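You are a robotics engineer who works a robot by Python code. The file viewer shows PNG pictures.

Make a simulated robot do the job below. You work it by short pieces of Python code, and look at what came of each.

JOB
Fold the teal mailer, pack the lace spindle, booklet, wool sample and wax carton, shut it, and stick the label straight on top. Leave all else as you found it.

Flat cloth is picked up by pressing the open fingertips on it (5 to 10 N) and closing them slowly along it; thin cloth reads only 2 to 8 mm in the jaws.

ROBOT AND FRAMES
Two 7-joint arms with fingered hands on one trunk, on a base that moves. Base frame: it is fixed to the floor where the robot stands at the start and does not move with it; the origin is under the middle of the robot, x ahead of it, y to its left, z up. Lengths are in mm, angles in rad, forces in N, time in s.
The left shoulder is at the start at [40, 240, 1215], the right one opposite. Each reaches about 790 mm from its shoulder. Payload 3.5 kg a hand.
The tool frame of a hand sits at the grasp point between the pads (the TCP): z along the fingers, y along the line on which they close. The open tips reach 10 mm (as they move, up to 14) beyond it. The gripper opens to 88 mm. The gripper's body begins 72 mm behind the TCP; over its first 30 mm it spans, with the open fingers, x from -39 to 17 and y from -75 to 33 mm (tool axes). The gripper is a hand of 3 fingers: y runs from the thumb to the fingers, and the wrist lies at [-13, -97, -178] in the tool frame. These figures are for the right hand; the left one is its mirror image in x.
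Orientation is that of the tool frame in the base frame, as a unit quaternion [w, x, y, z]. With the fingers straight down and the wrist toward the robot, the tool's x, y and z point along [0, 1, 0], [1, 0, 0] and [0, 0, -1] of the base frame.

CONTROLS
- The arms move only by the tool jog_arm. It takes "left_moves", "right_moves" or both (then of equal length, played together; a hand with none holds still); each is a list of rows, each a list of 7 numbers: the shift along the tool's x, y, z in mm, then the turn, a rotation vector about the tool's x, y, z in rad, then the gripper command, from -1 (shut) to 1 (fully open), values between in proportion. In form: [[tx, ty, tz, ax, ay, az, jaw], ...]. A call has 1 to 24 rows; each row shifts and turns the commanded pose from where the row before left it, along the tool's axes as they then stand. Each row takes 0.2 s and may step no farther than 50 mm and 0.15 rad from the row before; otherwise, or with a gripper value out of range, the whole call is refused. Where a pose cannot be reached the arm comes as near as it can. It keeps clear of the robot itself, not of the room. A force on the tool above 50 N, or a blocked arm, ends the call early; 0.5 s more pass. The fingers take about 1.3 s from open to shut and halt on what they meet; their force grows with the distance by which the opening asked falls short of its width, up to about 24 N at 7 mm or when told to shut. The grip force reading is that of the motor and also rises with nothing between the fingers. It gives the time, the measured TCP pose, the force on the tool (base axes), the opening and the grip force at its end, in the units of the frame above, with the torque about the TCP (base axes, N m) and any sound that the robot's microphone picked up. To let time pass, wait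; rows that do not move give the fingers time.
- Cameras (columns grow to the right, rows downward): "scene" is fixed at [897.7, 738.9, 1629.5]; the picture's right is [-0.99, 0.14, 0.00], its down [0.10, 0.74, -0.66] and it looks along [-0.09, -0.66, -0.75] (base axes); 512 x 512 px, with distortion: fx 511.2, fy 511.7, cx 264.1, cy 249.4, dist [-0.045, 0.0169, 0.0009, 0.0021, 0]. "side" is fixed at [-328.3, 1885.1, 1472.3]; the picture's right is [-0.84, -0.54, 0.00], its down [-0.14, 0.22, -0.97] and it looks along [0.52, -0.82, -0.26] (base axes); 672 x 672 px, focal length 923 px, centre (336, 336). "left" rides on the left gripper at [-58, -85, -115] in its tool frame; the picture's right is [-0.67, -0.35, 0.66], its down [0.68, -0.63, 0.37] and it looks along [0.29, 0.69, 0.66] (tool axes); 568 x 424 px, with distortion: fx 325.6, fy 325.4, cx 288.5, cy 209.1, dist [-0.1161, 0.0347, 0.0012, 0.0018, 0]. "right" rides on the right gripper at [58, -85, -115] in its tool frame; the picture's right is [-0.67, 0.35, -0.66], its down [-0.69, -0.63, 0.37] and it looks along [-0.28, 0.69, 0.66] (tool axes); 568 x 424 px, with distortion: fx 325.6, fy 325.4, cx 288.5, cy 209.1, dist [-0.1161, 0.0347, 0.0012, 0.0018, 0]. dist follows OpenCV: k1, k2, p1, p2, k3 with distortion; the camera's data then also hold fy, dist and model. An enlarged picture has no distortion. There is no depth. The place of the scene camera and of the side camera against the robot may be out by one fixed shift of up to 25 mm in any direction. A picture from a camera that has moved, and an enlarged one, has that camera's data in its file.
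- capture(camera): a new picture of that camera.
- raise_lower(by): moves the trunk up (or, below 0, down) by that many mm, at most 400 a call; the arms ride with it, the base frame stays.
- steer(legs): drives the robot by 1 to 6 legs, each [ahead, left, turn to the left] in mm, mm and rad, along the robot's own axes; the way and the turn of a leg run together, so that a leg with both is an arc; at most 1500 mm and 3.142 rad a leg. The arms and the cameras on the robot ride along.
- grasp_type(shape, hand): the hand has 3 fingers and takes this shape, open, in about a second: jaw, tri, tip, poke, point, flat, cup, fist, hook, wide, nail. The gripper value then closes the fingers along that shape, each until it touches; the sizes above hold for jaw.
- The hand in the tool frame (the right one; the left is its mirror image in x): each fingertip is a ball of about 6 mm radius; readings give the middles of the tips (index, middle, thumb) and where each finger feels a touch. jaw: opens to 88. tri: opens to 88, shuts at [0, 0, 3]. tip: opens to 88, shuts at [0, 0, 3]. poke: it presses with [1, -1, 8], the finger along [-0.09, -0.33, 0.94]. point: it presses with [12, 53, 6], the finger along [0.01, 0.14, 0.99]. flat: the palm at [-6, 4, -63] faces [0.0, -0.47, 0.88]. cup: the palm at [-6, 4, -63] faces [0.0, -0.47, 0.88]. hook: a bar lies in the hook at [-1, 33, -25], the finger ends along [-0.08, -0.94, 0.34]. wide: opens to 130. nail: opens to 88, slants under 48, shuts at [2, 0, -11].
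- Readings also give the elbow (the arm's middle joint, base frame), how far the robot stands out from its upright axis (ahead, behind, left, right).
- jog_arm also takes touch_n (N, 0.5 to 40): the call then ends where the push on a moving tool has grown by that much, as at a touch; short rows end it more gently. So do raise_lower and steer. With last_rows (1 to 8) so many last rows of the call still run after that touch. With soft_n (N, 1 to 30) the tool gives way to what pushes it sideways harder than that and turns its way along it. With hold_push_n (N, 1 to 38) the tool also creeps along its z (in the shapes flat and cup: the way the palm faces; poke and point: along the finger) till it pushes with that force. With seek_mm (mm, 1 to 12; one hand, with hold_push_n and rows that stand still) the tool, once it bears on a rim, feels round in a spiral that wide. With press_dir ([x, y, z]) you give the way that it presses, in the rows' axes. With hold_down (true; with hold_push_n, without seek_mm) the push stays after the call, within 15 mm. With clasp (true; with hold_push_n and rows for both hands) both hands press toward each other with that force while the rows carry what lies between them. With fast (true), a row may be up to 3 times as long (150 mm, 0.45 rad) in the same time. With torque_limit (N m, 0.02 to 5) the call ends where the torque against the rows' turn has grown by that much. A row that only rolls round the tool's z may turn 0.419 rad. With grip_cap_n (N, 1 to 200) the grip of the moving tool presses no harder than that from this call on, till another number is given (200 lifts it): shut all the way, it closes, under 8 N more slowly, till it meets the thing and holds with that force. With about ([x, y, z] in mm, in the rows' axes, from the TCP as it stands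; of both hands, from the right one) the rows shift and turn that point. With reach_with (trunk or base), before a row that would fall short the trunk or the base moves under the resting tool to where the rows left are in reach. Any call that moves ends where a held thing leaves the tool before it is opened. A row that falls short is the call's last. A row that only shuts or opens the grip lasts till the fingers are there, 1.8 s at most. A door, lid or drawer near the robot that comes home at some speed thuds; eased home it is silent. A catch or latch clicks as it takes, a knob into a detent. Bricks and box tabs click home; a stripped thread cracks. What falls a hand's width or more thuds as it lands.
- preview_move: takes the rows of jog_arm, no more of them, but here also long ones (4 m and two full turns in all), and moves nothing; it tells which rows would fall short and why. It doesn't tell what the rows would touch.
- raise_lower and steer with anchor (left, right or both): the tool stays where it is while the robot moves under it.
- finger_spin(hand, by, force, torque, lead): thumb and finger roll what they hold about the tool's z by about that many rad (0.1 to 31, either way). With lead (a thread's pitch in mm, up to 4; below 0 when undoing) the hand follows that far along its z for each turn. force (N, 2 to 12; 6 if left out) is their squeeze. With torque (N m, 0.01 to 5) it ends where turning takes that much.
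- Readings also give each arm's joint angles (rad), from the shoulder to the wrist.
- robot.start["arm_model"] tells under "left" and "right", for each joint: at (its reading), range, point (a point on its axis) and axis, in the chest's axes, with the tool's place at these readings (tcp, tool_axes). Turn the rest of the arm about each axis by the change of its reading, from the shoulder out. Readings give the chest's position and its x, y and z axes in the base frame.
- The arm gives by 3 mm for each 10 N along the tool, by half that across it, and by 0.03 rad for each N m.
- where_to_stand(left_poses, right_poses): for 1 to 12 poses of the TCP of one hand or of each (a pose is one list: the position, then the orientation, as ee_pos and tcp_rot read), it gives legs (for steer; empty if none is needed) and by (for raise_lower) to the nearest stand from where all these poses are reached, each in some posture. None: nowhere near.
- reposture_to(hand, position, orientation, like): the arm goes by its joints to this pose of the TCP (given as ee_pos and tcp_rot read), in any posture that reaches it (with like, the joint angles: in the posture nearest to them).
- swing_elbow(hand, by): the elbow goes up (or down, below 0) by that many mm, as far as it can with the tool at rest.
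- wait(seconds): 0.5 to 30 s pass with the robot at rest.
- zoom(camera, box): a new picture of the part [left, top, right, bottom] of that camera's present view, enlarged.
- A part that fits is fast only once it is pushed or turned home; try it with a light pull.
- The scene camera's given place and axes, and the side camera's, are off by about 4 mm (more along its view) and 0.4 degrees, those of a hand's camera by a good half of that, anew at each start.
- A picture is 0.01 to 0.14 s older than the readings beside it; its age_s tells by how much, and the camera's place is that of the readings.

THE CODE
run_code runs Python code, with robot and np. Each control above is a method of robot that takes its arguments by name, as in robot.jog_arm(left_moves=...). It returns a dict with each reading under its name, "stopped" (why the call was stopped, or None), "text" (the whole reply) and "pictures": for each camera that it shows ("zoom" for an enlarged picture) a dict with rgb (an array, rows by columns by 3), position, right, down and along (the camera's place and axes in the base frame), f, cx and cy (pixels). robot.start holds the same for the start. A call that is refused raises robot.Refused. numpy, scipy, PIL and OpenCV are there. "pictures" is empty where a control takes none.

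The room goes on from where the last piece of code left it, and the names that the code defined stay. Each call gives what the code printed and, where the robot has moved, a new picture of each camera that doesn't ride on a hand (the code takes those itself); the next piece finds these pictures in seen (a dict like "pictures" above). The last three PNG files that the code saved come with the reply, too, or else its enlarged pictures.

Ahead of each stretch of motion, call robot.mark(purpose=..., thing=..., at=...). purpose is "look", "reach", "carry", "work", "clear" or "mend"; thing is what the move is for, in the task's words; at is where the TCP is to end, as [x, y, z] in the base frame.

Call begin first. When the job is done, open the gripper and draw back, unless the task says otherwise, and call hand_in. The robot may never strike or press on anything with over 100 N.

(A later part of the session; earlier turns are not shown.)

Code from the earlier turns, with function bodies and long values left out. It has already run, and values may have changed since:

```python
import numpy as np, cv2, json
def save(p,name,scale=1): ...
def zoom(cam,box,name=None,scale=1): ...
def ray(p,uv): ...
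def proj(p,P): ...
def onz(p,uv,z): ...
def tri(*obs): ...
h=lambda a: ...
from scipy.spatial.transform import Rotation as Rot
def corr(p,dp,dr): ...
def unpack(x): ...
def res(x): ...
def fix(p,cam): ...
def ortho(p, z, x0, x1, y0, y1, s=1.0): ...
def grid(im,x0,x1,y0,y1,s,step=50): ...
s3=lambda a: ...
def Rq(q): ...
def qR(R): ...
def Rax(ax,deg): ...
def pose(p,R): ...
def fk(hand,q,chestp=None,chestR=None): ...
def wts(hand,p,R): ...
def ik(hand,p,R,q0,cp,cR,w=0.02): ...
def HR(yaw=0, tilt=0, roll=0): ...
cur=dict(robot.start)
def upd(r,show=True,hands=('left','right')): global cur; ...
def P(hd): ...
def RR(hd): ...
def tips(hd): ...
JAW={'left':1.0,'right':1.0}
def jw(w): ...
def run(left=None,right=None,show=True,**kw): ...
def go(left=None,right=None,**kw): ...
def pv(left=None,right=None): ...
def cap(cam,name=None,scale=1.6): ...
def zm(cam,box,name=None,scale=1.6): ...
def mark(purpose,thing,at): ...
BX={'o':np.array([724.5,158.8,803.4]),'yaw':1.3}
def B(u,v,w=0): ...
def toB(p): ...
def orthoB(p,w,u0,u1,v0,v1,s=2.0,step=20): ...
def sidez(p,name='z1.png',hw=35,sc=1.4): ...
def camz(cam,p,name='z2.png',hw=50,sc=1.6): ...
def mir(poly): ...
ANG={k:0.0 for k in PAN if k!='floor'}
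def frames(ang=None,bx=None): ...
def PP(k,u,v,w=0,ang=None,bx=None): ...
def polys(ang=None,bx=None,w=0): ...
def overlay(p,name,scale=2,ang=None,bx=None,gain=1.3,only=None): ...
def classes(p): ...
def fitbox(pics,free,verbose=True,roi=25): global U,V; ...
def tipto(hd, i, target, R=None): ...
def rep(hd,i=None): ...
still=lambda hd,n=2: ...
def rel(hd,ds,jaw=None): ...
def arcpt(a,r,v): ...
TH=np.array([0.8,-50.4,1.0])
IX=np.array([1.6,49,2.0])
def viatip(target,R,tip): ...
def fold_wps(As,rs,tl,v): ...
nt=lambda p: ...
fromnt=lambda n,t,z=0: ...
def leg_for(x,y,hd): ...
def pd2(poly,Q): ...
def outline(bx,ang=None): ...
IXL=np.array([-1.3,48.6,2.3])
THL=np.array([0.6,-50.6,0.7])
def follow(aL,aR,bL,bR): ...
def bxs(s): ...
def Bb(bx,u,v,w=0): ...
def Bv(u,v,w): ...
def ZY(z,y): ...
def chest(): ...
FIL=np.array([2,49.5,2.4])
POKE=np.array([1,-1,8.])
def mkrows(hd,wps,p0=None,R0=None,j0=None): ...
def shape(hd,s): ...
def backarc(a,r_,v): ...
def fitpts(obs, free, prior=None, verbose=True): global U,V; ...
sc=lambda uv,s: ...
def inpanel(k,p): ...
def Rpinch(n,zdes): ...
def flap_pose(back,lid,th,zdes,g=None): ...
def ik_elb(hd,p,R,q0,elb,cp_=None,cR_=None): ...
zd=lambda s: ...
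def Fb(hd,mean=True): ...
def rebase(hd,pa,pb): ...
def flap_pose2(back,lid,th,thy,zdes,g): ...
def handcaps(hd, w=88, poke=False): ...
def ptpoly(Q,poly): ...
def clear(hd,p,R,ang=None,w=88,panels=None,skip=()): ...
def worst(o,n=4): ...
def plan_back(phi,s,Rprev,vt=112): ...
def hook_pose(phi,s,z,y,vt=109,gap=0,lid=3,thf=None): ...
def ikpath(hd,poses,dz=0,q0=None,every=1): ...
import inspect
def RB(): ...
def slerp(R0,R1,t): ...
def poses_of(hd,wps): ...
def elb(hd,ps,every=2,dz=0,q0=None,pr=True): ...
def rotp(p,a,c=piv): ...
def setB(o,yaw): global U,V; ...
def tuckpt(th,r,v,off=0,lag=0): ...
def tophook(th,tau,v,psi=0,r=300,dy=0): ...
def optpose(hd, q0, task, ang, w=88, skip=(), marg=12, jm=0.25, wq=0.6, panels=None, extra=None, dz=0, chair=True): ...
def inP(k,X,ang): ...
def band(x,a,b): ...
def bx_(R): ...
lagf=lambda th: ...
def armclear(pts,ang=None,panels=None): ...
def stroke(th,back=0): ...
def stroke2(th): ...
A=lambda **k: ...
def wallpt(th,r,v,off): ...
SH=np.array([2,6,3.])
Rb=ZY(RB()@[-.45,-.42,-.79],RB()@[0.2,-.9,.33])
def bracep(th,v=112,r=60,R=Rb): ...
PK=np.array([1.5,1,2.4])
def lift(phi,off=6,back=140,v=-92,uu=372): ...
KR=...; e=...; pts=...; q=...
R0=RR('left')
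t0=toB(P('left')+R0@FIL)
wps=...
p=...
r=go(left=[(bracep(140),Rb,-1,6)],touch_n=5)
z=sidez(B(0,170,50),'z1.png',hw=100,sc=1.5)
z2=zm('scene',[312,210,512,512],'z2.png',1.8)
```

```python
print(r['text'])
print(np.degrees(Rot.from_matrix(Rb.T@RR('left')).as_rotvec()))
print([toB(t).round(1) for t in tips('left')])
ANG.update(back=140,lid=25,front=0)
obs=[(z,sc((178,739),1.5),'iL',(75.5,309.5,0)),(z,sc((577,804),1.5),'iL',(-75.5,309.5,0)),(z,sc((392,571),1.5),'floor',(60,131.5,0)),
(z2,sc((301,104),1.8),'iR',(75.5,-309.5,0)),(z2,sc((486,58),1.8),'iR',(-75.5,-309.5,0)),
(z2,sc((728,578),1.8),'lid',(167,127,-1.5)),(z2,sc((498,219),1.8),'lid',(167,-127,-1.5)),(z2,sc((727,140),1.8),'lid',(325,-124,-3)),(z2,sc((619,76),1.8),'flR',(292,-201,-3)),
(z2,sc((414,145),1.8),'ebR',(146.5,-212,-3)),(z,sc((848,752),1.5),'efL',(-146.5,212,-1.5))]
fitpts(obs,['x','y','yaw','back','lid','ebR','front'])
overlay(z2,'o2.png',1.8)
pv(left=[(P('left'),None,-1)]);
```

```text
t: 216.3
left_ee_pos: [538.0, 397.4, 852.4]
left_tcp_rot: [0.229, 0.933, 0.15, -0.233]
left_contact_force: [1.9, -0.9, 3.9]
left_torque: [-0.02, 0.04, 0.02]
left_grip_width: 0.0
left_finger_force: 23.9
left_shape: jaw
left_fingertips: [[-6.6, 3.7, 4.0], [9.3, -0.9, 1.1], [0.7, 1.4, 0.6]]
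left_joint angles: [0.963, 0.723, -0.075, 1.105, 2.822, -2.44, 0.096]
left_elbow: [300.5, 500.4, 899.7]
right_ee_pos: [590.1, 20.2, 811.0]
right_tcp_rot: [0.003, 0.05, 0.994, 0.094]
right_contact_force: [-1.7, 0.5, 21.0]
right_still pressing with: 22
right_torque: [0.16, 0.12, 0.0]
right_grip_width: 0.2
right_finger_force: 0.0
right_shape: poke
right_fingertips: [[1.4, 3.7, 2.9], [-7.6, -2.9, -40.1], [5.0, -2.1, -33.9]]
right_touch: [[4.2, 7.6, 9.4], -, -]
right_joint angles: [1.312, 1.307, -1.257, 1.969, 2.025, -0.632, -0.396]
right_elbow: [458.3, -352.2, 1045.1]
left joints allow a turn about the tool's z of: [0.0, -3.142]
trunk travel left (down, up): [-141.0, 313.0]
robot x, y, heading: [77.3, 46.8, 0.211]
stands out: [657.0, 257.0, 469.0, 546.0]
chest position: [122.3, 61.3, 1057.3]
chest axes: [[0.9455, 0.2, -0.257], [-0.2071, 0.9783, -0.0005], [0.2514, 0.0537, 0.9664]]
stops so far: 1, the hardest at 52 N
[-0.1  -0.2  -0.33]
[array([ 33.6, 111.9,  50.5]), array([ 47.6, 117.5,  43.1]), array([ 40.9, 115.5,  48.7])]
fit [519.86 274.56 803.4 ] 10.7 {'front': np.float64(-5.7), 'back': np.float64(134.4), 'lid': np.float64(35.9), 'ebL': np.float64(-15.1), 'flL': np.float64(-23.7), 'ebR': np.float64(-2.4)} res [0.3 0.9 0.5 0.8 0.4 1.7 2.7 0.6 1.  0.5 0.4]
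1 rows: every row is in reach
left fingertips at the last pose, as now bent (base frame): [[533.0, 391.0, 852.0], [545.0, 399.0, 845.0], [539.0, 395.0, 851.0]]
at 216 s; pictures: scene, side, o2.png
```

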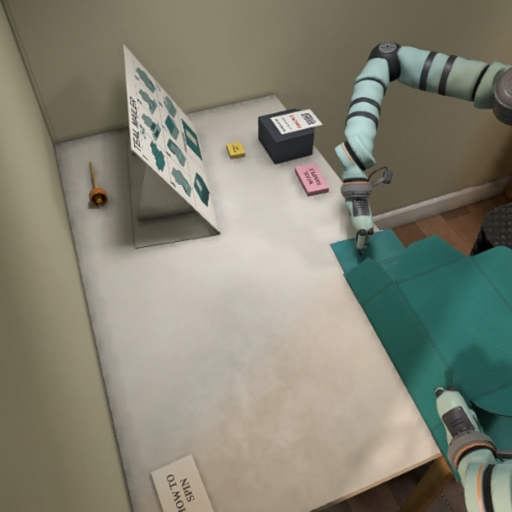

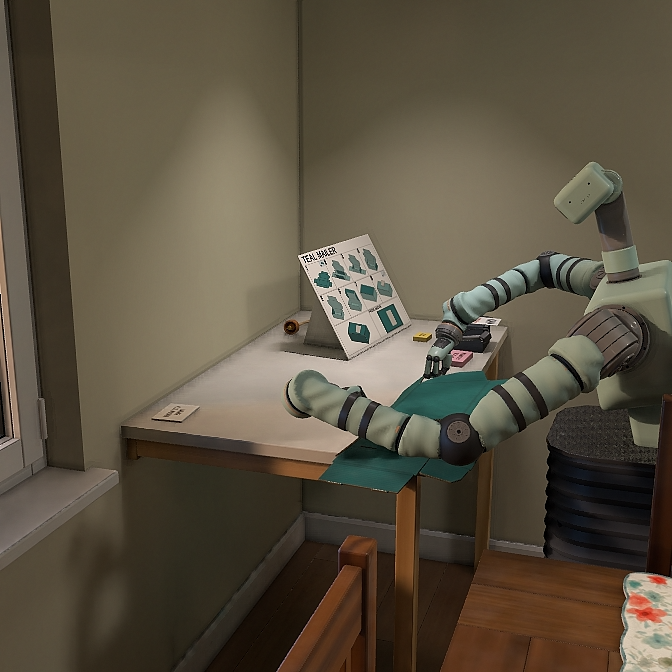

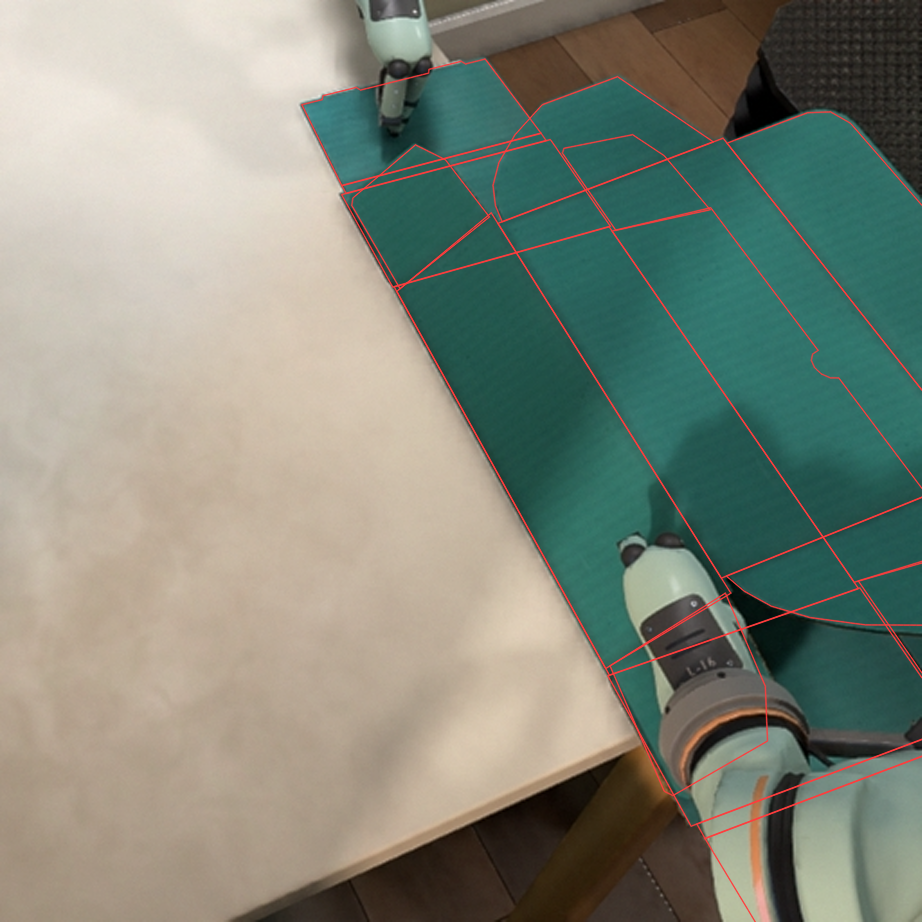

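```python
_hc=handcaps
SHAPE={'left':'jaw','right':'poke'}
def handcaps(hd,w=88,poke=False):
    if cur[hd+'_shape']!='poke' and not poke or (poke is None): return _hc(hd,w)
    m=1 if hd=='right' else -1
    C=[('i1',(8,27,-70),(6,17,-36),8),('i2',(6,17,-36),(3,7,-15),7),('i3',(3,7,-15),(1.5,1,2.4),6),('m1',(-16,27,-70),(-13,20,-33),8),('m2',(-13,20,-33),(-10,2,-24),7),('m3',(-10,2,-24),(-7.6,-3,-40),6),
       ('t1',(0,-35,-75),(0,-30,-45),12),('t2',(0,-30,-45),(3,-14,-32),8),('t3',(3,-14,-32),(5,-2,-34),6)]
    return [(n,np.array(a,float)*[m,1,1],np.array(b,float)*[m,1,1],r) for n,a,b,r in C]+_hc(hd,w)[9:]
ANG.update(back=138.5,lid=31.5,ebL=-7,ebR=-7)
KR=np.array([(170,.25,.95,0,.25,-.05,.96),(135,.4,.88,-.1,0,.1,1),(96,.45,.82,-.3,0,.3,1)])
def lift(phi,back=138.5,v=-90,uu=372,gap=0):
    k=[np.interp(-phi,-KR[:,0],KR[:,i]) for i in range(1,7)]; R=ZY(RB()@k[:3],RB()@k[3:])
    a=A(back=back,lid=phi-back); nrm=frames(a)['tuck'][0][:,2]
    p=PP('tuck',uu,v,45,ang=a)-R@PK
    for it in range(80):
        m=min(clear('right',p,R,a,panels=['tuck']).values())
        if m<0.2: break
        p=p-nrm*m*0.8
    return p+nrm*gap,R,a
LF={phi:lift(phi) for phi in (170,158,146,134,122,110,98)}
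p0,R0,_=lift(170,gap=12); Rc=RR('right')
wps=[(B(5,-268,45),slerp(Rc,R0,0.1),-1),(B(-110,-262,95),slerp(Rc,R0,0.55),-1),(B(-185,-175,75),slerp(Rc,R0,0.95),-1),(p0,R0,-1)]
print(JAW)
wps=[(a,b,JAW['right']) for a,b,c in wps]
ps=poses_of('right',wps); o=elb('right',ps,3,pr=False)
for (p,R,j),(q,e,ea,pts) in zip(ps,o): print(toB(p).round(),round(e,1),q.round(2),nt(pts[3]).round(),round(pts[3][2]),worst(clear('right',p,R),2),worst(armclear(pts),1))
for phi,(p,R,a) in LF.items():
    q,e,ea,pts=ik('right',p,R,q,*chest(),0.005)
    print(phi,toB(p).round(),round(e,1),q.round(2),nt(pts[3]).round(),round(pts[3][2]),worst(clear('right',p,R,a),4),worst(armclear(pts,a),1),worst(clear('left',P('left'),RR('left'),a,0,panels=['lid','flL']),1))
pv(right=wps+[(p,R,JAW['right']) for p,R,a in LF.values()]);
```

```text
{'left': -1.0, 'right': 1.0}
[  13. -265.   26.] 0.0 [ 1.26  1.35 -1.19  2.    2.11 -0.6  -0.48] [ 338. -468.] 1046 [('i3/iR', 18.3), ('i3/tR', 35.2)] [('wrist/iR', 100.7)]
[   5. -268.   45.] 0.0 [ 1.2   1.41 -1.12  2.05  2.21 -0.57 -0.56] [ 322. -477.] 1049 [('i3/iR', 37.1), ('i3/tR', 50.1)] [('wrist/iR', 115.0)]
[ -18. -267.   55.] 0.0 [ 1.02  1.46 -0.97  2.13  2.34 -0.47 -0.74] [ 295. -490.] 1040 [('i3/iR', 47.3), ('i3/tR', 57.5)] [('wrist/iR', 114.6)]
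[ -41. -266.   65.] 0.0 [ 0.76  1.47 -0.75  2.21  2.49 -0.42 -0.94] [ 265. -499.] 1022 [('i3/flR', 55.3), ('i3/iR', 57.6)] [('wrist/iR', 114.0)]
[ -64. -264.   75.] 0.0 [ 0.48  1.42 -0.49  2.27  2.6  -0.41 -1.08] [ 232. -503.] 994 [('i3/flR', 53.4), ('i2/flR', 62.0)] [('wrist/iR', 114.3)]
[ -87. -263.   85.] 0.0 [ 0.25  1.32 -0.29  2.32  2.67 -0.44 -1.18] [ 196. -501.] 961 [('i3/flR', 53.0), ('i2/flR', 64.5)] [('wrist/iR', 115.0)]
[-110. -262.   95.] 0.0 [ 0.07  1.19 -0.16  2.37  2.72 -0.49 -1.26] [ 159. -491.] 928 [('i3/flR', 53.7), ('i2/flR', 68.1)] [('wrist/iR', 118.3)]
[-129. -240.   90.] 0.0 [ 0.01  1.   -0.21  2.39  2.7  -0.51 -1.35] [ 135. -463.] 880 [('i3/flR', 37.9), ('i2/flR', 53.2)] [('wrist/iR', 99.9)]
[-148. -218.   85.] 0.0 [-0.05  0.81 -0.27  2.38  2.7  -0.57 -1.46] [ 107. -425.] 839 [('i3/flR', 38.0), ('i2/flR', 49.1)] [('wrist/iR', 88.7)]
[-166. -197.   80.] 0.0 [-0.12  0.63 -0.34  2.34  2.73 -0.67 -1.56] [  78. -380.] 810 [('i3/flR', 47.7), ('m2/flR', 51.7)] [('wrist/iR', 88.0)]
[-185. -175.   75.] 0.0 [-0.18  0.47 -0.41  2.28  2.79 -0.81 -1.65] [  53. -334.] 792 [('i3/tuck', 44.1), ('i3/lid', 58.0)] [('wrist/efR', 76.1)]
[-187. -148.   68.] 0.0 [-0.16  0.39 -0.49  2.23  2.74 -0.8  -1.7 ] [  57. -311.] 781 [('i3/tuck', 23.0), ('i2/tuck', 33.1)] [('wrist/efR', 55.1)]
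[-189. -120.   61.] 0.0 [-0.14  0.31 -0.55  2.17  2.71 -0.81 -1.74] [  60. -287.] 773 [('i2/tuck', 16.5), ('i3/tuck', 17.2)] [('wrist/efR', 39.7)]
[-190.  -93.   54.] 0.0 [-0.13  0.23 -0.61  2.1   2.69 -0.82 -1.79] [  63. -262.] 766 [('m1/tuck', 10.6), ('i1/tuck', 11.5)] [('wrist/efR', 28.3)]
170 [-188.  -93.   66.] 0.0 [-0.12  0.24 -0.61  2.14  2.67 -0.77 -1.77] [  67. -265.] 765 [('m1/tuck', 0.1), ('i1/tuck', 0.2), ('m2/tuck', 1.1), ('i2/tuck', 1.2)] [('wrist/efR', 27.1)] [('i3/lid', 10.0)]
158 [-182.  -93.  106.] 0.0 [-0.06  0.28 -0.63  2.29  2.5  -0.58 -1.77] [  84. -277.] 763 [('m1/tuck', 0.2), ('m2/tuck', 1.2), ('i1/tuck', 6.3), ('i2/tuck', 7.3)] [('wrist/efR', 41.6)] [('i3/lid', 10.0)]
146 [-167.  -93.  147.] 0.0 [ 0.11  0.38 -0.66  2.41  2.33 -0.31 -1.76] [ 137. -306.] 762 [('m1/tuck', 0.1), ('m2/tuck', 1.1), ('i1/tuck', 11.7), ('i2/tuck', 12.7)] [('wrist/efR', 66.7)] [('i3/lid', 10.0)]
134 [-141.  -93.  186.] 0.0 [ 0.4   0.55 -0.71  2.48  2.31  0.04 -1.82] [ 230. -349.] 786 [('m1/tuck', 0.2), ('m2/tuck', 1.2), ('m3/tuck', 12.9), ('i1/tuck', 14.8)] [('wrist/flR', 69.5)] [('i3/lid', 10.0)]
122 [-107.  -93.  219.] 0.0 [ 0.68  0.71 -0.73  2.49  2.44  0.3  -1.86] [ 310. -379.] 839 [('m1/tuck', 0.1), ('m2/tuck', 1.1), ('m3/tuck', 9.4), ('i3/tuck', 12.0)] [('wrist/flR', 61.0)] [('i3/lid', 10.0)]
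110 [-65. -93. 243.] 0.0 [ 0.9   0.83 -0.73  2.42  2.57  0.37 -1.82] [ 357. -395.] 894 [('m1/tuck', 0.1), ('m2/tuck', 0.8), ('m3/tuck', 5.8), ('i3/tuck', 7.3)] [('wrist/flR', 53.8)] [('i3/lid', 10.0)]
98 [-19. -93. 257.] 0.0 [ 1.06  0.91 -0.75  2.29  2.69  0.32 -1.77] [ 383. -402.] 940 [('m2/tuck', 0.1), ('m1/tuck', 1.0), ('i3/tuck', 1.8), ('m3/tuck', 2.1)] [('wrist/flR', 47.8)] [('t1/flL', 9.6)]
27 rows: every row is in reach
right fingertips at the last pose, as now bent (base frame): [[453.0, 172.0, 1025.0], [450.0, 128.0, 1029.0], [439.0, 138.0, 1027.0]]
at 216 s; pictures: scene, side
```

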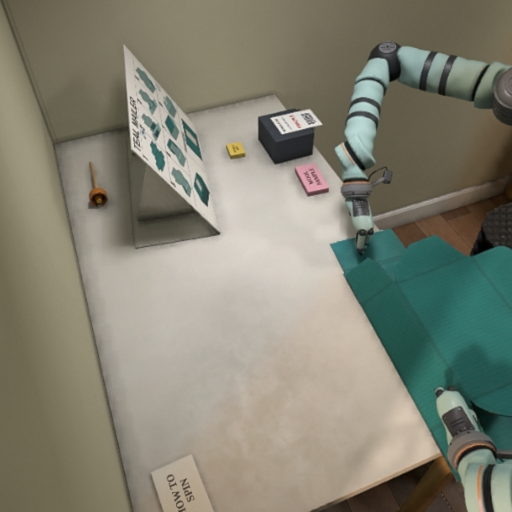

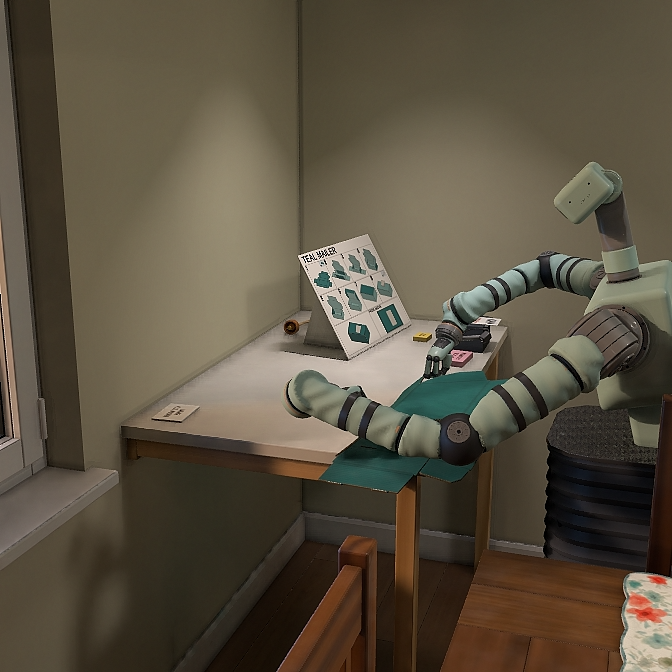

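```python
mark('mend','teal mailer',LF[98][0])
L=mkrows('left',[(P('left')+[0,0,-2.5],None,-1,-2)])
r=run(left=L,right=mkrows('right',wps+[(p,R,JAW['right'],40) for p,R,a in list(LF.values())[:5]]))
ANG.update(back=139,lid=122-139)
z=sidez(B(0,100,100),None,hw=130,sc=1.5); z2=zm('scene',[282,150,512,512],None,1.8); overlay(z,'o1.png',1.5); overlay(z2,'o2.png',1.8); r1=cap('right'); overlay(r1,'o3.png')
```

```text
t 221.9 stopped: None
 left pos [539.5, 398.0, 849.1] F [-0.5, 0.7, 0.0] T [0.01, 0.01, 0.01] w 0.0 g 24.1
 right pos [433.6, 165.9, 1009.3] F [0.3, -0.1, -0.1] T [0.01, 0.0, 0.03] w 0.2 g 0.1
  left joints allow a turn about the tool's z of: [0.0, -3.142]
  right joints allow a turn about the tool's z of: [0.349, -3.142]
  stops so far: 1, the hardest at 52 N
at 222 s; pictures: scene, side, o1.png, o2.png, o3.png
```

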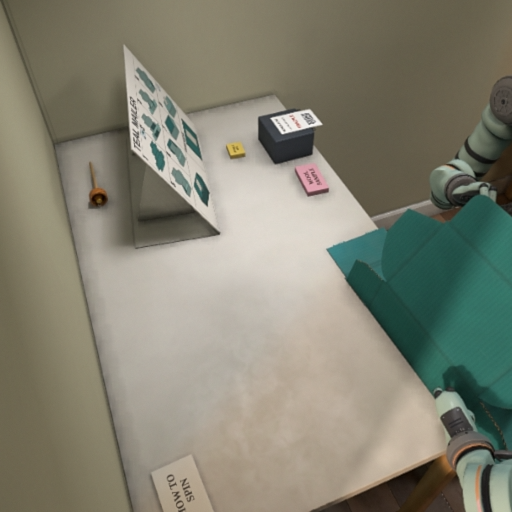

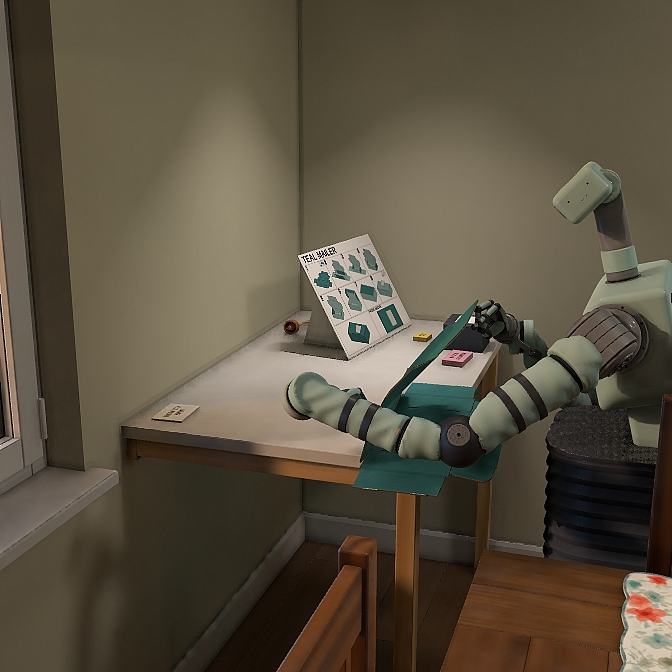

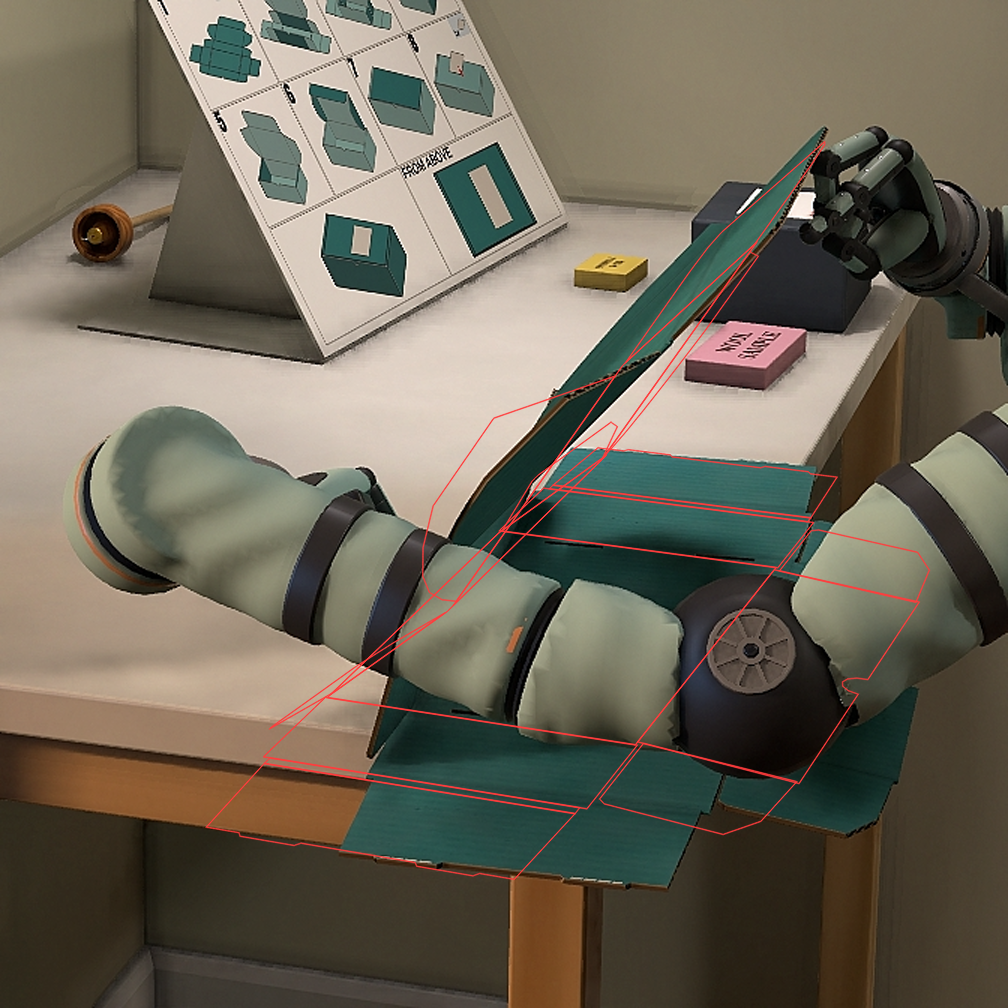

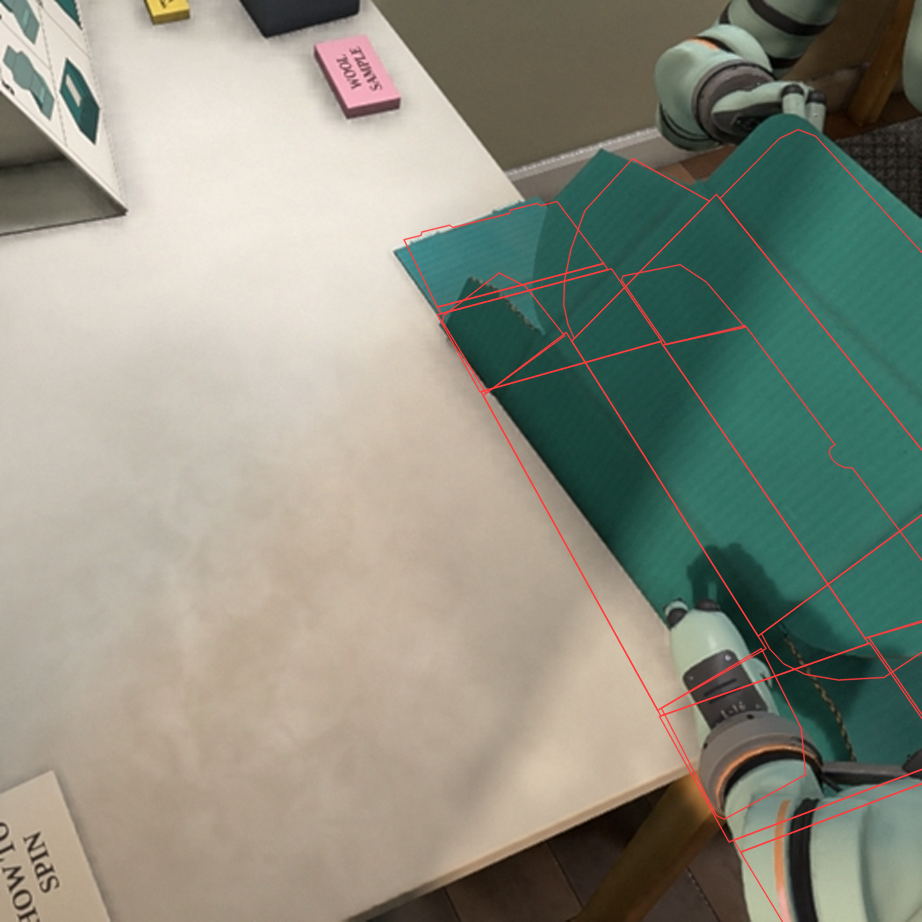

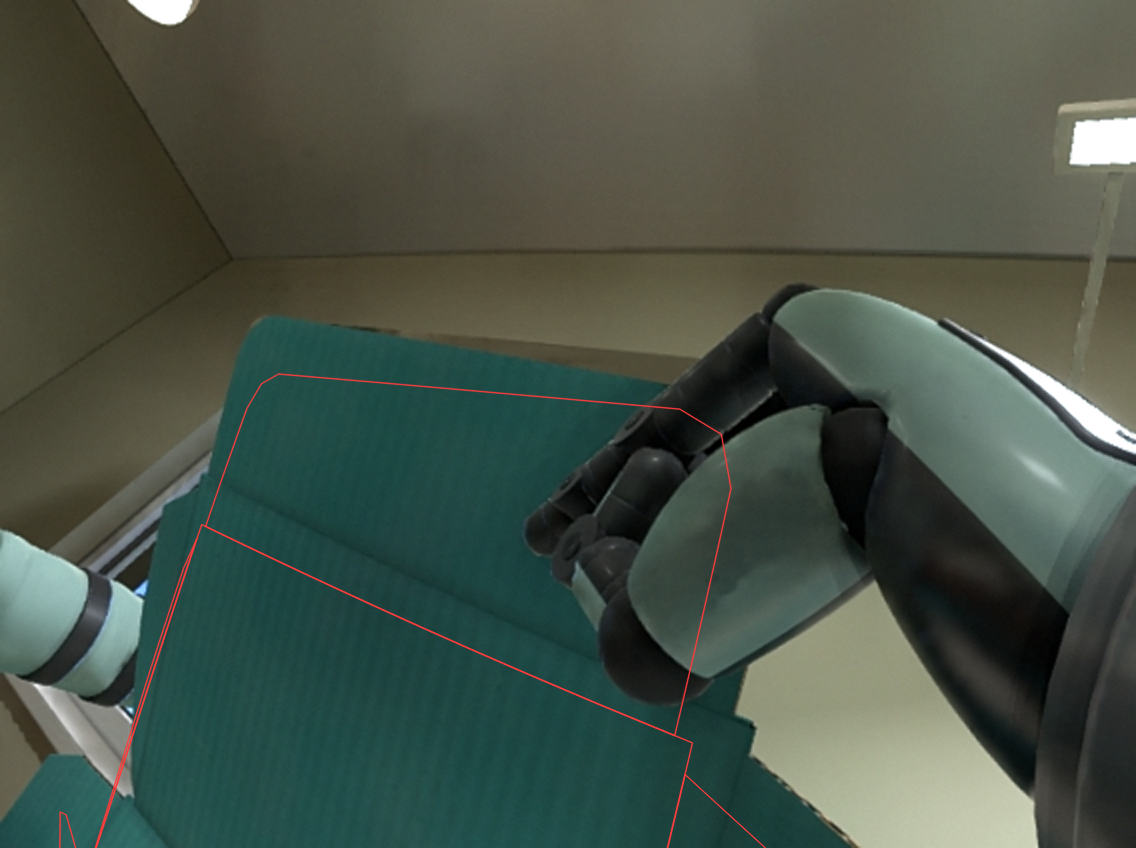

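```python
setB(BX['o']+[-20,-5,0],18); ANG.update(back=110,lid=15)
obs=[(z,sc((341,850),1.5),'iL',(75.5,309.5,0)),(z,sc((669,886),1.5),'iL',(-75.5,309.5,0)),(z,sc((547,541),1.5),'floor',(60,-131.5,0)),(z,sc((753,559),1.5),'floor',(-60,-131.5,0)),
(z2,sc((394,252),1.8),'iR',(75.5,-309.5,0)),
(z2,sc((546,336),1.8),'back',(165,-132,-1.5)),(z2,sc((601,149),1.8),'flR',(292,-201,-3)),(r1,sc((205,476),2),'lid',(325,124,0)),(r1,sc((752,722),2),'lid',(325,-127,0)),
(z2,sc((470,278),1.8),'ebR',(146.5,-212,-3)),(z,sc((848,833),1.5),'efL',(-146.5,212,-1.5)),(z,sc((556,396),1.5),'flL',(292,201,-1.5)),(z,sc((369,756),1.5),'ebL',(86,210,-1.5))]
fitpts(obs,['x','y','yaw','back','lid','ebR','front','flL','ebL'])
print(nt(BX['o']))
overlay(z,'o1.png',1.5); overlay(z2,'o2.png',1.8); l1=cap('left'); overlay(l1,'o3.png')
print([toB(t).round() for t in tips('left')],worst(clear('left',P('left'),RR('left'),None,0),3),worst(clear('right',P('right'),RR('right')),3))
```

```text
fit [493.62 268.32 803.4 ] 18.44 {'front': np.float64(-5.3), 'back': np.float64(106.3), 'lid': np.float64(22.3), 'ebL': np.float64(-4.1), 'flL': np.float64(-19.1), 'ebR': np.float64(-4.1)} res [1.3 1.  2.1 1.5 0.6 2.4 1.  1.4 1.1 1.2 0.1 2.7 1.5]
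[545.55 134.28]
[array([ 78., 107.,  46.]), array([ 92., 108.,  40.]), array([ 85., 107.,  45.])] [('i3/back', 4.3), ('t3/back', 5.2), ('t2/back', 13.7)] [('m1/tuck', 14.4), ('m2/tuck', 15.4), ('m3/tuck', 27.3)]
at 222 s; pictures: o1.png, o2.png, o3.png
```

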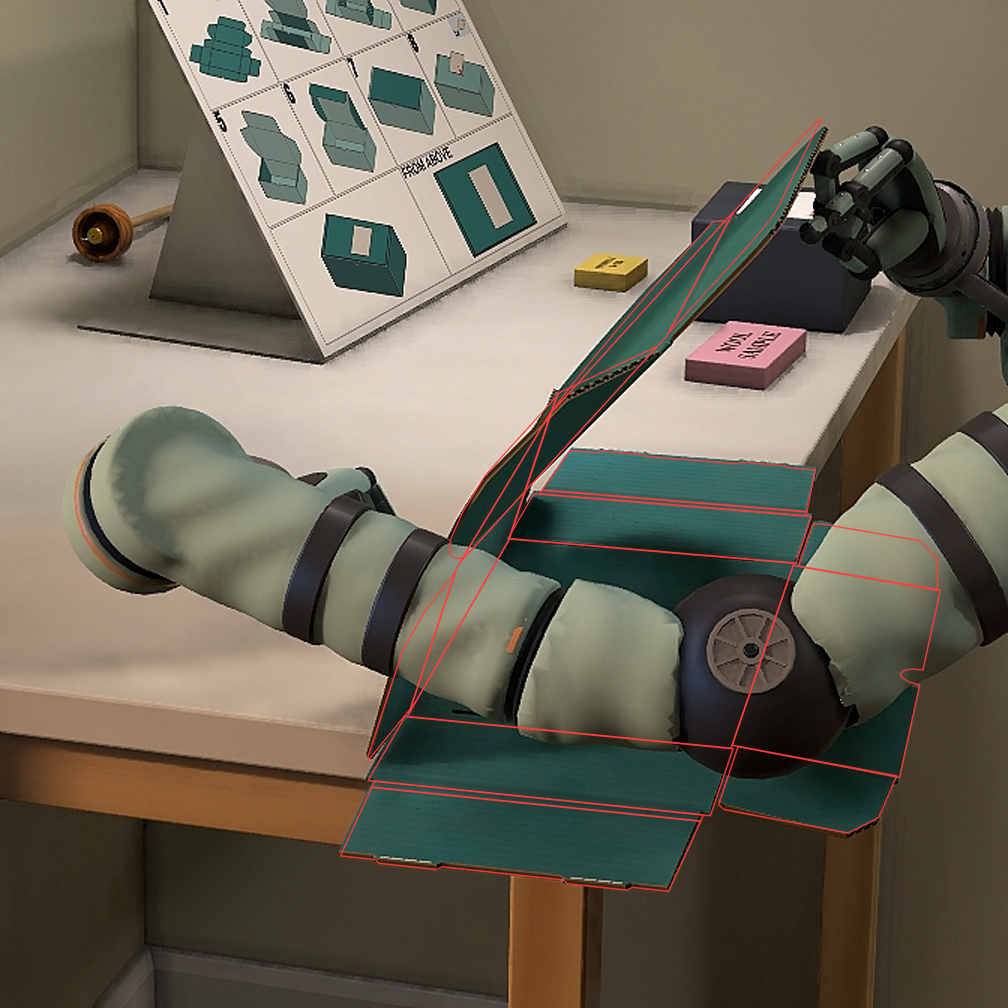

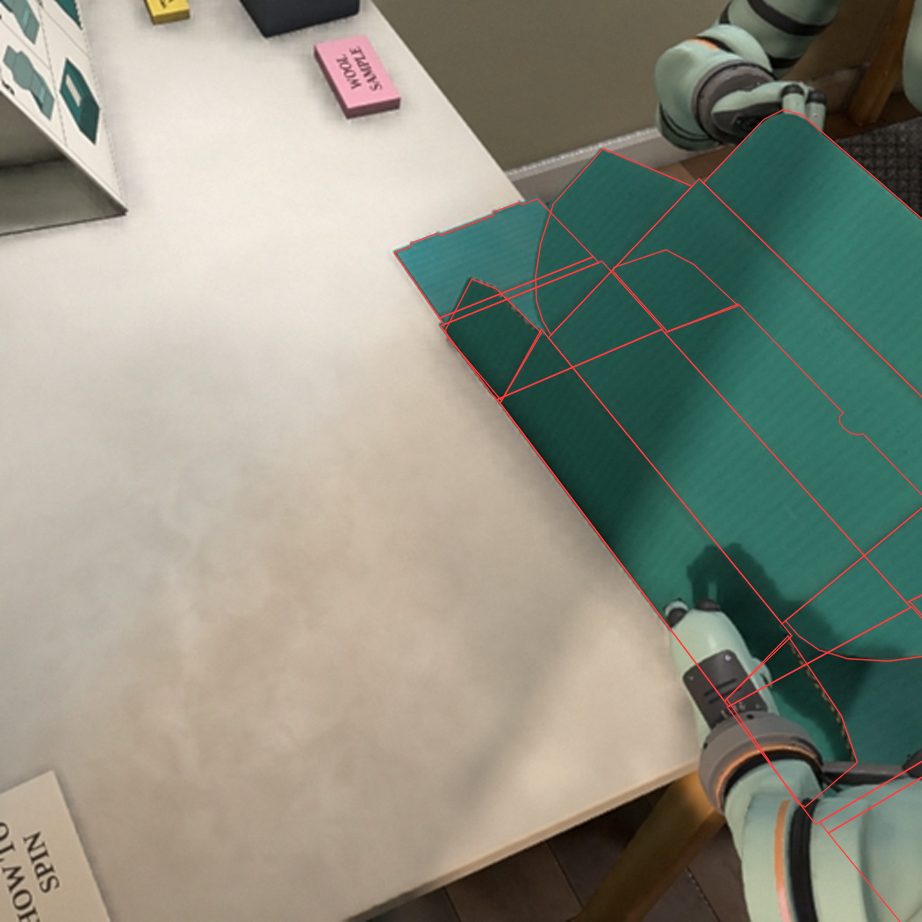

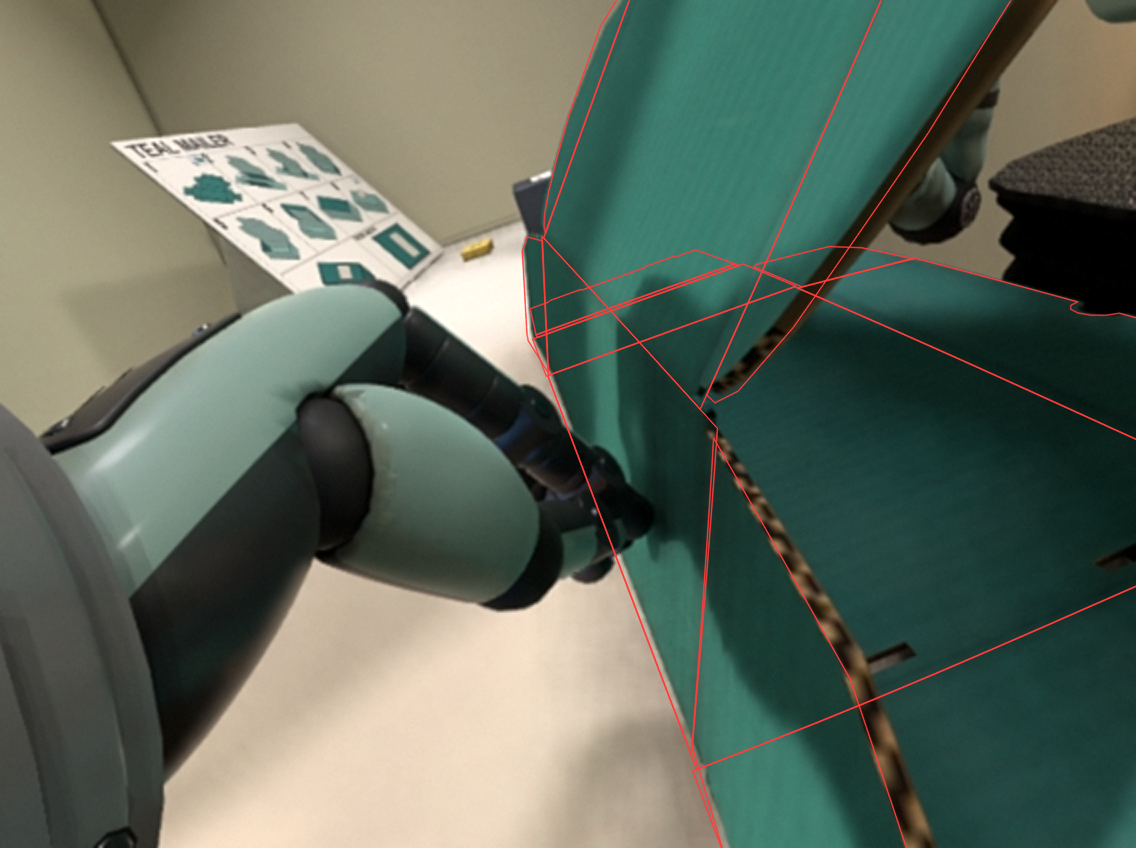

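```python
KR=np.array([(130,.4,.88,-.1,0,.1,1),(110,.58,.78,-.2,0,.25,1),(85,.68,.68,-.25,0.1,.3,1)])
seq=[(106,128),(100,118),(93,108),(87,99),(82,91)]
LF2=[lift(phi,back=b,v=-80,uu=378) for b,phi in seq]
wr=[(p,R,JAW['right'],25) for p,R,a in LF2]
Rl=RR('left'); Rhold=HR(BX['yaw']-80,0)
wl=[(B(135,190,75),Rl,-1,-3),(B(115,262,105),slerp(Rl,Rhold,0.4),-1,-3),(B(40,265,120),slerp(Rl,Rhold,0.8),-1,-3)]
q=np.array(cur['right_joint angles'])
for p,R,a in LF2:
    q,e,ea,pts=ik('right',p,R,q,*chest(),0.005); print(toB(p).round(),round(e,1),q.round(2),worst(clear('right',p,R,a),3),worst(armclear(pts,a),1))
ps=poses_of('left',wl); o=elb('left',ps,pr=False)
for (p,R,j),(q,e,ea,pts) in zip(ps,o): print(toB(p).round(),round(e,1),q.round(2),nt(pts[3]).round(),round(pts[3][2]),worst(clear('left',p,R,A(back=85,lid=10),0),1),worst(clear('left',p,R,None,0),1),worst(armclear(pts),1))
r=pv(left=wl,right=wr)
assert 'every row' in r['text']
mark('work','teal mailer',wr[-1][0])
r=go(left=wl,right=wr)
ANG.update(back=82,lid=9)
z=sidez(B(0,100,130),'z1.png',hw=130,sc=1.5); z2=zm('scene',[252,150,512,512],'z2.png',1.8); l1=cap('left','left_now.png',2)
```

```text
[-90. -83. 232.] 0.0 [ 0.45  0.28 -0.39  2.4   1.58 -0.5  -0.63] [('m1/tuck', 0.0), ('m2/tuck', 1.0), ('m3/tuck', 12.8)] [('wrist/flR', 67.8)]
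[-46. -83. 262.] 0.0 [ 0.6   0.18 -0.29  2.35  1.32 -0.67 -0.33] [('m1/tuck', 0.1), ('m2/tuck', 0.8), ('i3/tuck', 7.1)] [('wrist/flR', 66.3)]
[  4. -83. 282.] 0.0 [ 0.75  0.14 -0.22  2.24  1.21 -0.75 -0.24] [('i3/tuck', 0.1), ('m2/tuck', 0.5), ('m1/tuck', 1.6)] [('wrist/flR', 63.6)]
[ 45. -83. 291.] 0.0 [ 0.84  0.12 -0.19  2.12  1.17 -0.76 -0.23] [('i3/tuck', 0.1), ('m2/tuck', 5.1), ('m1/tuck', 6.1)] [('wrist/flR', 61.4)]
[ 81. -83. 294.] 0.0 [ 0.91  0.11 -0.17  2.01  1.14 -0.73 -0.26] [('i3/tuck', 0.1), ('m2/tuck', 7.7), ('m3/tuck', 8.7)] [('wrist/flR', 58.6)]
[101. 136.  55.] 3.0 [ 1.02  0.73 -0.03  0.97  2.84 -2.56  0.11] [431. 407.] 916 [('i3/back', 1.9)] [('i3/back', 23.2)] [('fore/flL', 41.7)]
[118. 163.  65.] 7.3 [ 1.09  0.75 -0.    0.83  2.84 -2.64  0.11] [442. 407.] 936 [('i3/ebL', 16.2)] [('i3/ebL', 40.4)] [('fore/flL', 48.4)]
[135. 190.  75.] 12.5 [ 1.5   0.76 -0.19  0.05  2.84 -2.84 -0.17] [490. 367.] 1036 [('i3/ebL', 30.5)] [('i3/ebL', 57.3)] [('elbow/flL', 11.0)]
[128. 214.  85.] 10.1 [ 1.15  0.85 -0.02  0.74  2.84 -2.7   0.05] [443. 426.] 965 [('i1/flL', 27.2)] [('i3/ebL', 52.2)] [('fore/flL', 71.1)]
[122. 238.  95.] 8.2 [ 1.09  0.94 -0.05  0.86  2.84 -2.63 -0.  ] [425. 450.] 969 [('i1/flL', 27.7)] [('i3/ebL', 54.2)] [('fore/flL', 95.7)]
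[115. 262. 105.] 6.4 [ 1.05  1.03 -0.07  0.93  2.84 -2.58 -0.05] [410. 470.] 977 [('i1/flL', 37.6)] [('i3/ebL', 66.2)] [('fore/flL', 118.0)]
[ 90. 263. 110.] 2.1 [ 0.92  1.12 -0.06  1.16  2.84 -2.44 -0.09] [379. 496.] 975 [('m1/flL', 34.5)] [('i3/ebL', 59.2)] [('fore/flL', 139.0)]
[ 65. 264. 115.] 0.0 [ 0.78  1.16  0.05  1.36  2.8  -2.37 -0.07] [351. 512.] 967 [('m1/flL', 36.8)] [('i1/flL', 44.5)] [('wrist/flL', 130.9)]
[ 40. 265. 120.] 0.0 [ 0.63  1.18  0.2   1.56  2.73 -2.31 -0.04] [323. 524.] 958 [('m1/flL', 51.9)] [('i1/flL', 31.9)] [('wrist/flL', 115.4)]
12 rows: left hand would fall short: row 1, 2, 3 (row 1: joint 5 at its end (1 is at the shoulder); short by 15.0 mm and 0.0 rad; another posture of the arm reaches the last pose; with reach_with the robot looks for a place from which the rows are in reach)
left fingertips at the last pose, as now bent (base frame): [[441.0, 527.0, 921.0], [454.0, 536.0, 921.0], [447.0, 529.0, 923.0]]
right fingertips at the last pose, as now bent (base frame): [[594.0, 217.0, 1098.0], [587.0, 175.0, 1107.0], [577.0, 185.0, 1104.0]]
Traceback (most recent call last):
  File "code93", line 13, in <module>
    assert 'every row' in r['text']
           ^^^^^^^^^^^^^^^^^^^^^^^^
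AssertionError
at 222 s; pictures: scene, side
```

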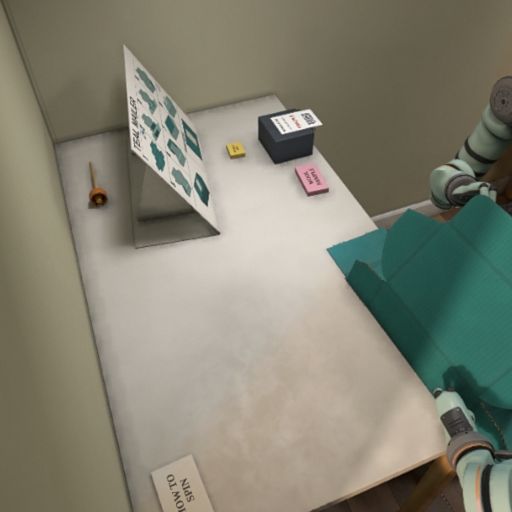

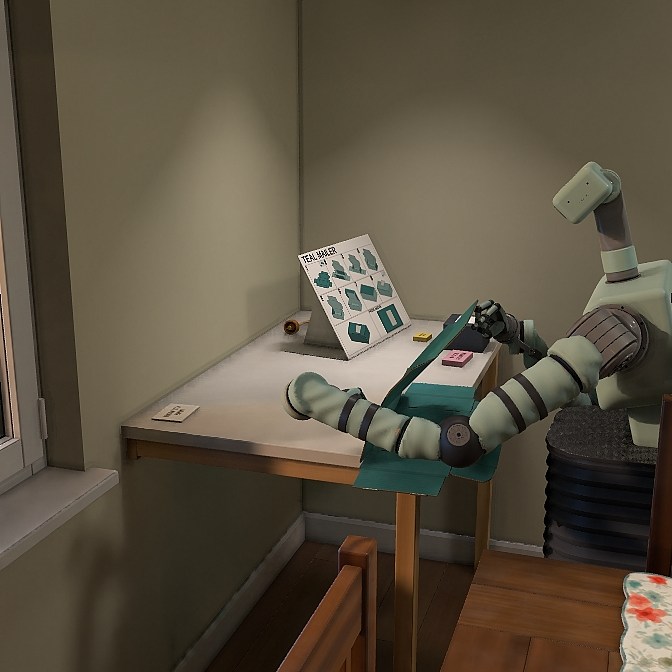

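```python
wl=[(B(103,185,62),slerp(Rl,Rhold,0.5),-1,-4),(B(92,258,92),slerp(Rl,Rhold,0.85),-1,-3),(B(20,250,112),Rhold,-1,-3)]
ps=poses_of('left',wl); o=elb('left',ps,pr=False)
for (p,R,j),(q,e,ea,pts) in zip(ps,o): print(toB(p).round(),round(e,1),q.round(2),nt(pts[3]).round(),round(pts[3][2]),worst(clear('left',p,R,A(back=93,lid=15),0),1),worst(clear('left',p,R,None,0),1),worst(armclear(pts),1))
wr2=[(P('right'),None,JAW['right'],-3)]+wr
r=pv(left=wl,right=wr2)
assert 'every row' in r['text']
mark('work','teal mailer',wr[-1][0])
r=go(left=wl,right=wr2)
ANG.update(back=82,lid=9)
z=sidez(B(0,100,130),'z1.png',hw=130,sc=1.5); z2=zm('scene',[252,150,512,512],'z2.png',1.8); l1=cap('left','left_now.png',2)
```

```text
[ 89. 128.  50.] 0.0 [ 0.95  0.73 -0.02  1.12  2.77 -2.48  0.1 ] [417. 414.] 903 [('i3/back', -2.3)] [('i3/back', 9.7)] [('fore/flL', 40.1)]
[ 94. 147.  54.] 0.0 [ 0.94  0.77  0.01  1.16  2.72 -2.49  0.09] [413. 423.] 908 [('i3/ebL', 2.1)] [('i3/ebL', 14.7)] [('fore/flL', 50.7)]
[ 98. 166.  58.] 0.0 [ 0.93  0.8   0.04  1.19  2.67 -2.5   0.07] [410. 432.] 912 [('i3/ebL', 5.6)] [('i3/ebL', 18.8)] [('elbow/iL', 60.5)]
[103. 185.  62.] 0.0 [ 0.92  0.82  0.08  1.22  2.62 -2.51  0.05] [406. 439.] 915 [('i3/ebL', 9.2)] [('i3/ebL', 22.9)] [('elbow/iL', 65.0)]
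[ 99. 209.  72.] 0.0 [ 0.89  0.87  0.12  1.28  2.61 -2.52  0.05] [395. 454.] 919 [('i3/ebL', 4.7)] [('i3/ebL', 20.5)] [('elbow/iL', 74.2)]
[ 96. 234.  82.] 0.0 [ 0.85  0.92  0.16  1.33  2.6  -2.53  0.04] [385. 467.] 924 [('i3/ebL', 16.2)] [('i3/ebL', 25.0)] [('elbow/iL', 85.2)]
[ 92. 258.  92.] 0.0 [ 0.82  0.96  0.21  1.38  2.59 -2.54  0.02] [374. 479.] 929 [('i1/flL', 29.8)] [('i3/ebL', 44.1)] [('elbow/iL', 96.9)]
[ 68. 255.  99.] 0.0 [ 0.73  0.98  0.26  1.54  2.6  -2.5   0.07] [353. 490.] 922 [('i1/flL', 24.0)] [('i1/flL', 36.5)] [('wrist/flL', 105.0)]
[ 44. 253. 105.] 0.0 [ 0.64  1.    0.32  1.68  2.61 -2.47  0.11] [334. 500.] 918 [('m1/flL', 23.5)] [('i1/flL', 19.1)] [('wrist/flL', 91.7)]
[ 20. 250. 112.] 0.0 [ 0.56  1.02  0.38  1.81  2.62 -2.44  0.15] [315. 509.] 915 [('p2/flL', 29.2)] [('i1/flL', 14.4)] [('wrist/flL', 82.1)]
15 rows: every row is in reach
left fingertips at the last pose, as now bent (base frame): [[428.0, 507.0, 912.0], [440.0, 516.0, 914.0], [433.0, 509.0, 915.0]]
right fingertips at the last pose, as now bent (base frame): [[594.0, 217.0, 1098.0], [587.0, 175.0, 1107.0], [577.0, 185.0, 1104.0]]
t 225.5 stopped: None
 left pos [431.9, 511.9, 912.9] F [0.2, 0.5, -0.4] T [0.0, 0.02, -0.01] w 0.0 g 24.2
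 right pos [594.6, 213.8, 1100.3] F [-0.3, -0.1, 0.5] T [-0.01, -0.01, -0.01] w 0.2 g 0.1
  left joints allow a turn about the tool's z of: [0.349, -2.443]
  right joints allow a turn about the tool's z of: [0.349, -6.283]
  stops so far: 1, the hardest at 52 N
at 225 s; pictures: scene, side, z1.png, z2.png, left_now.png
```

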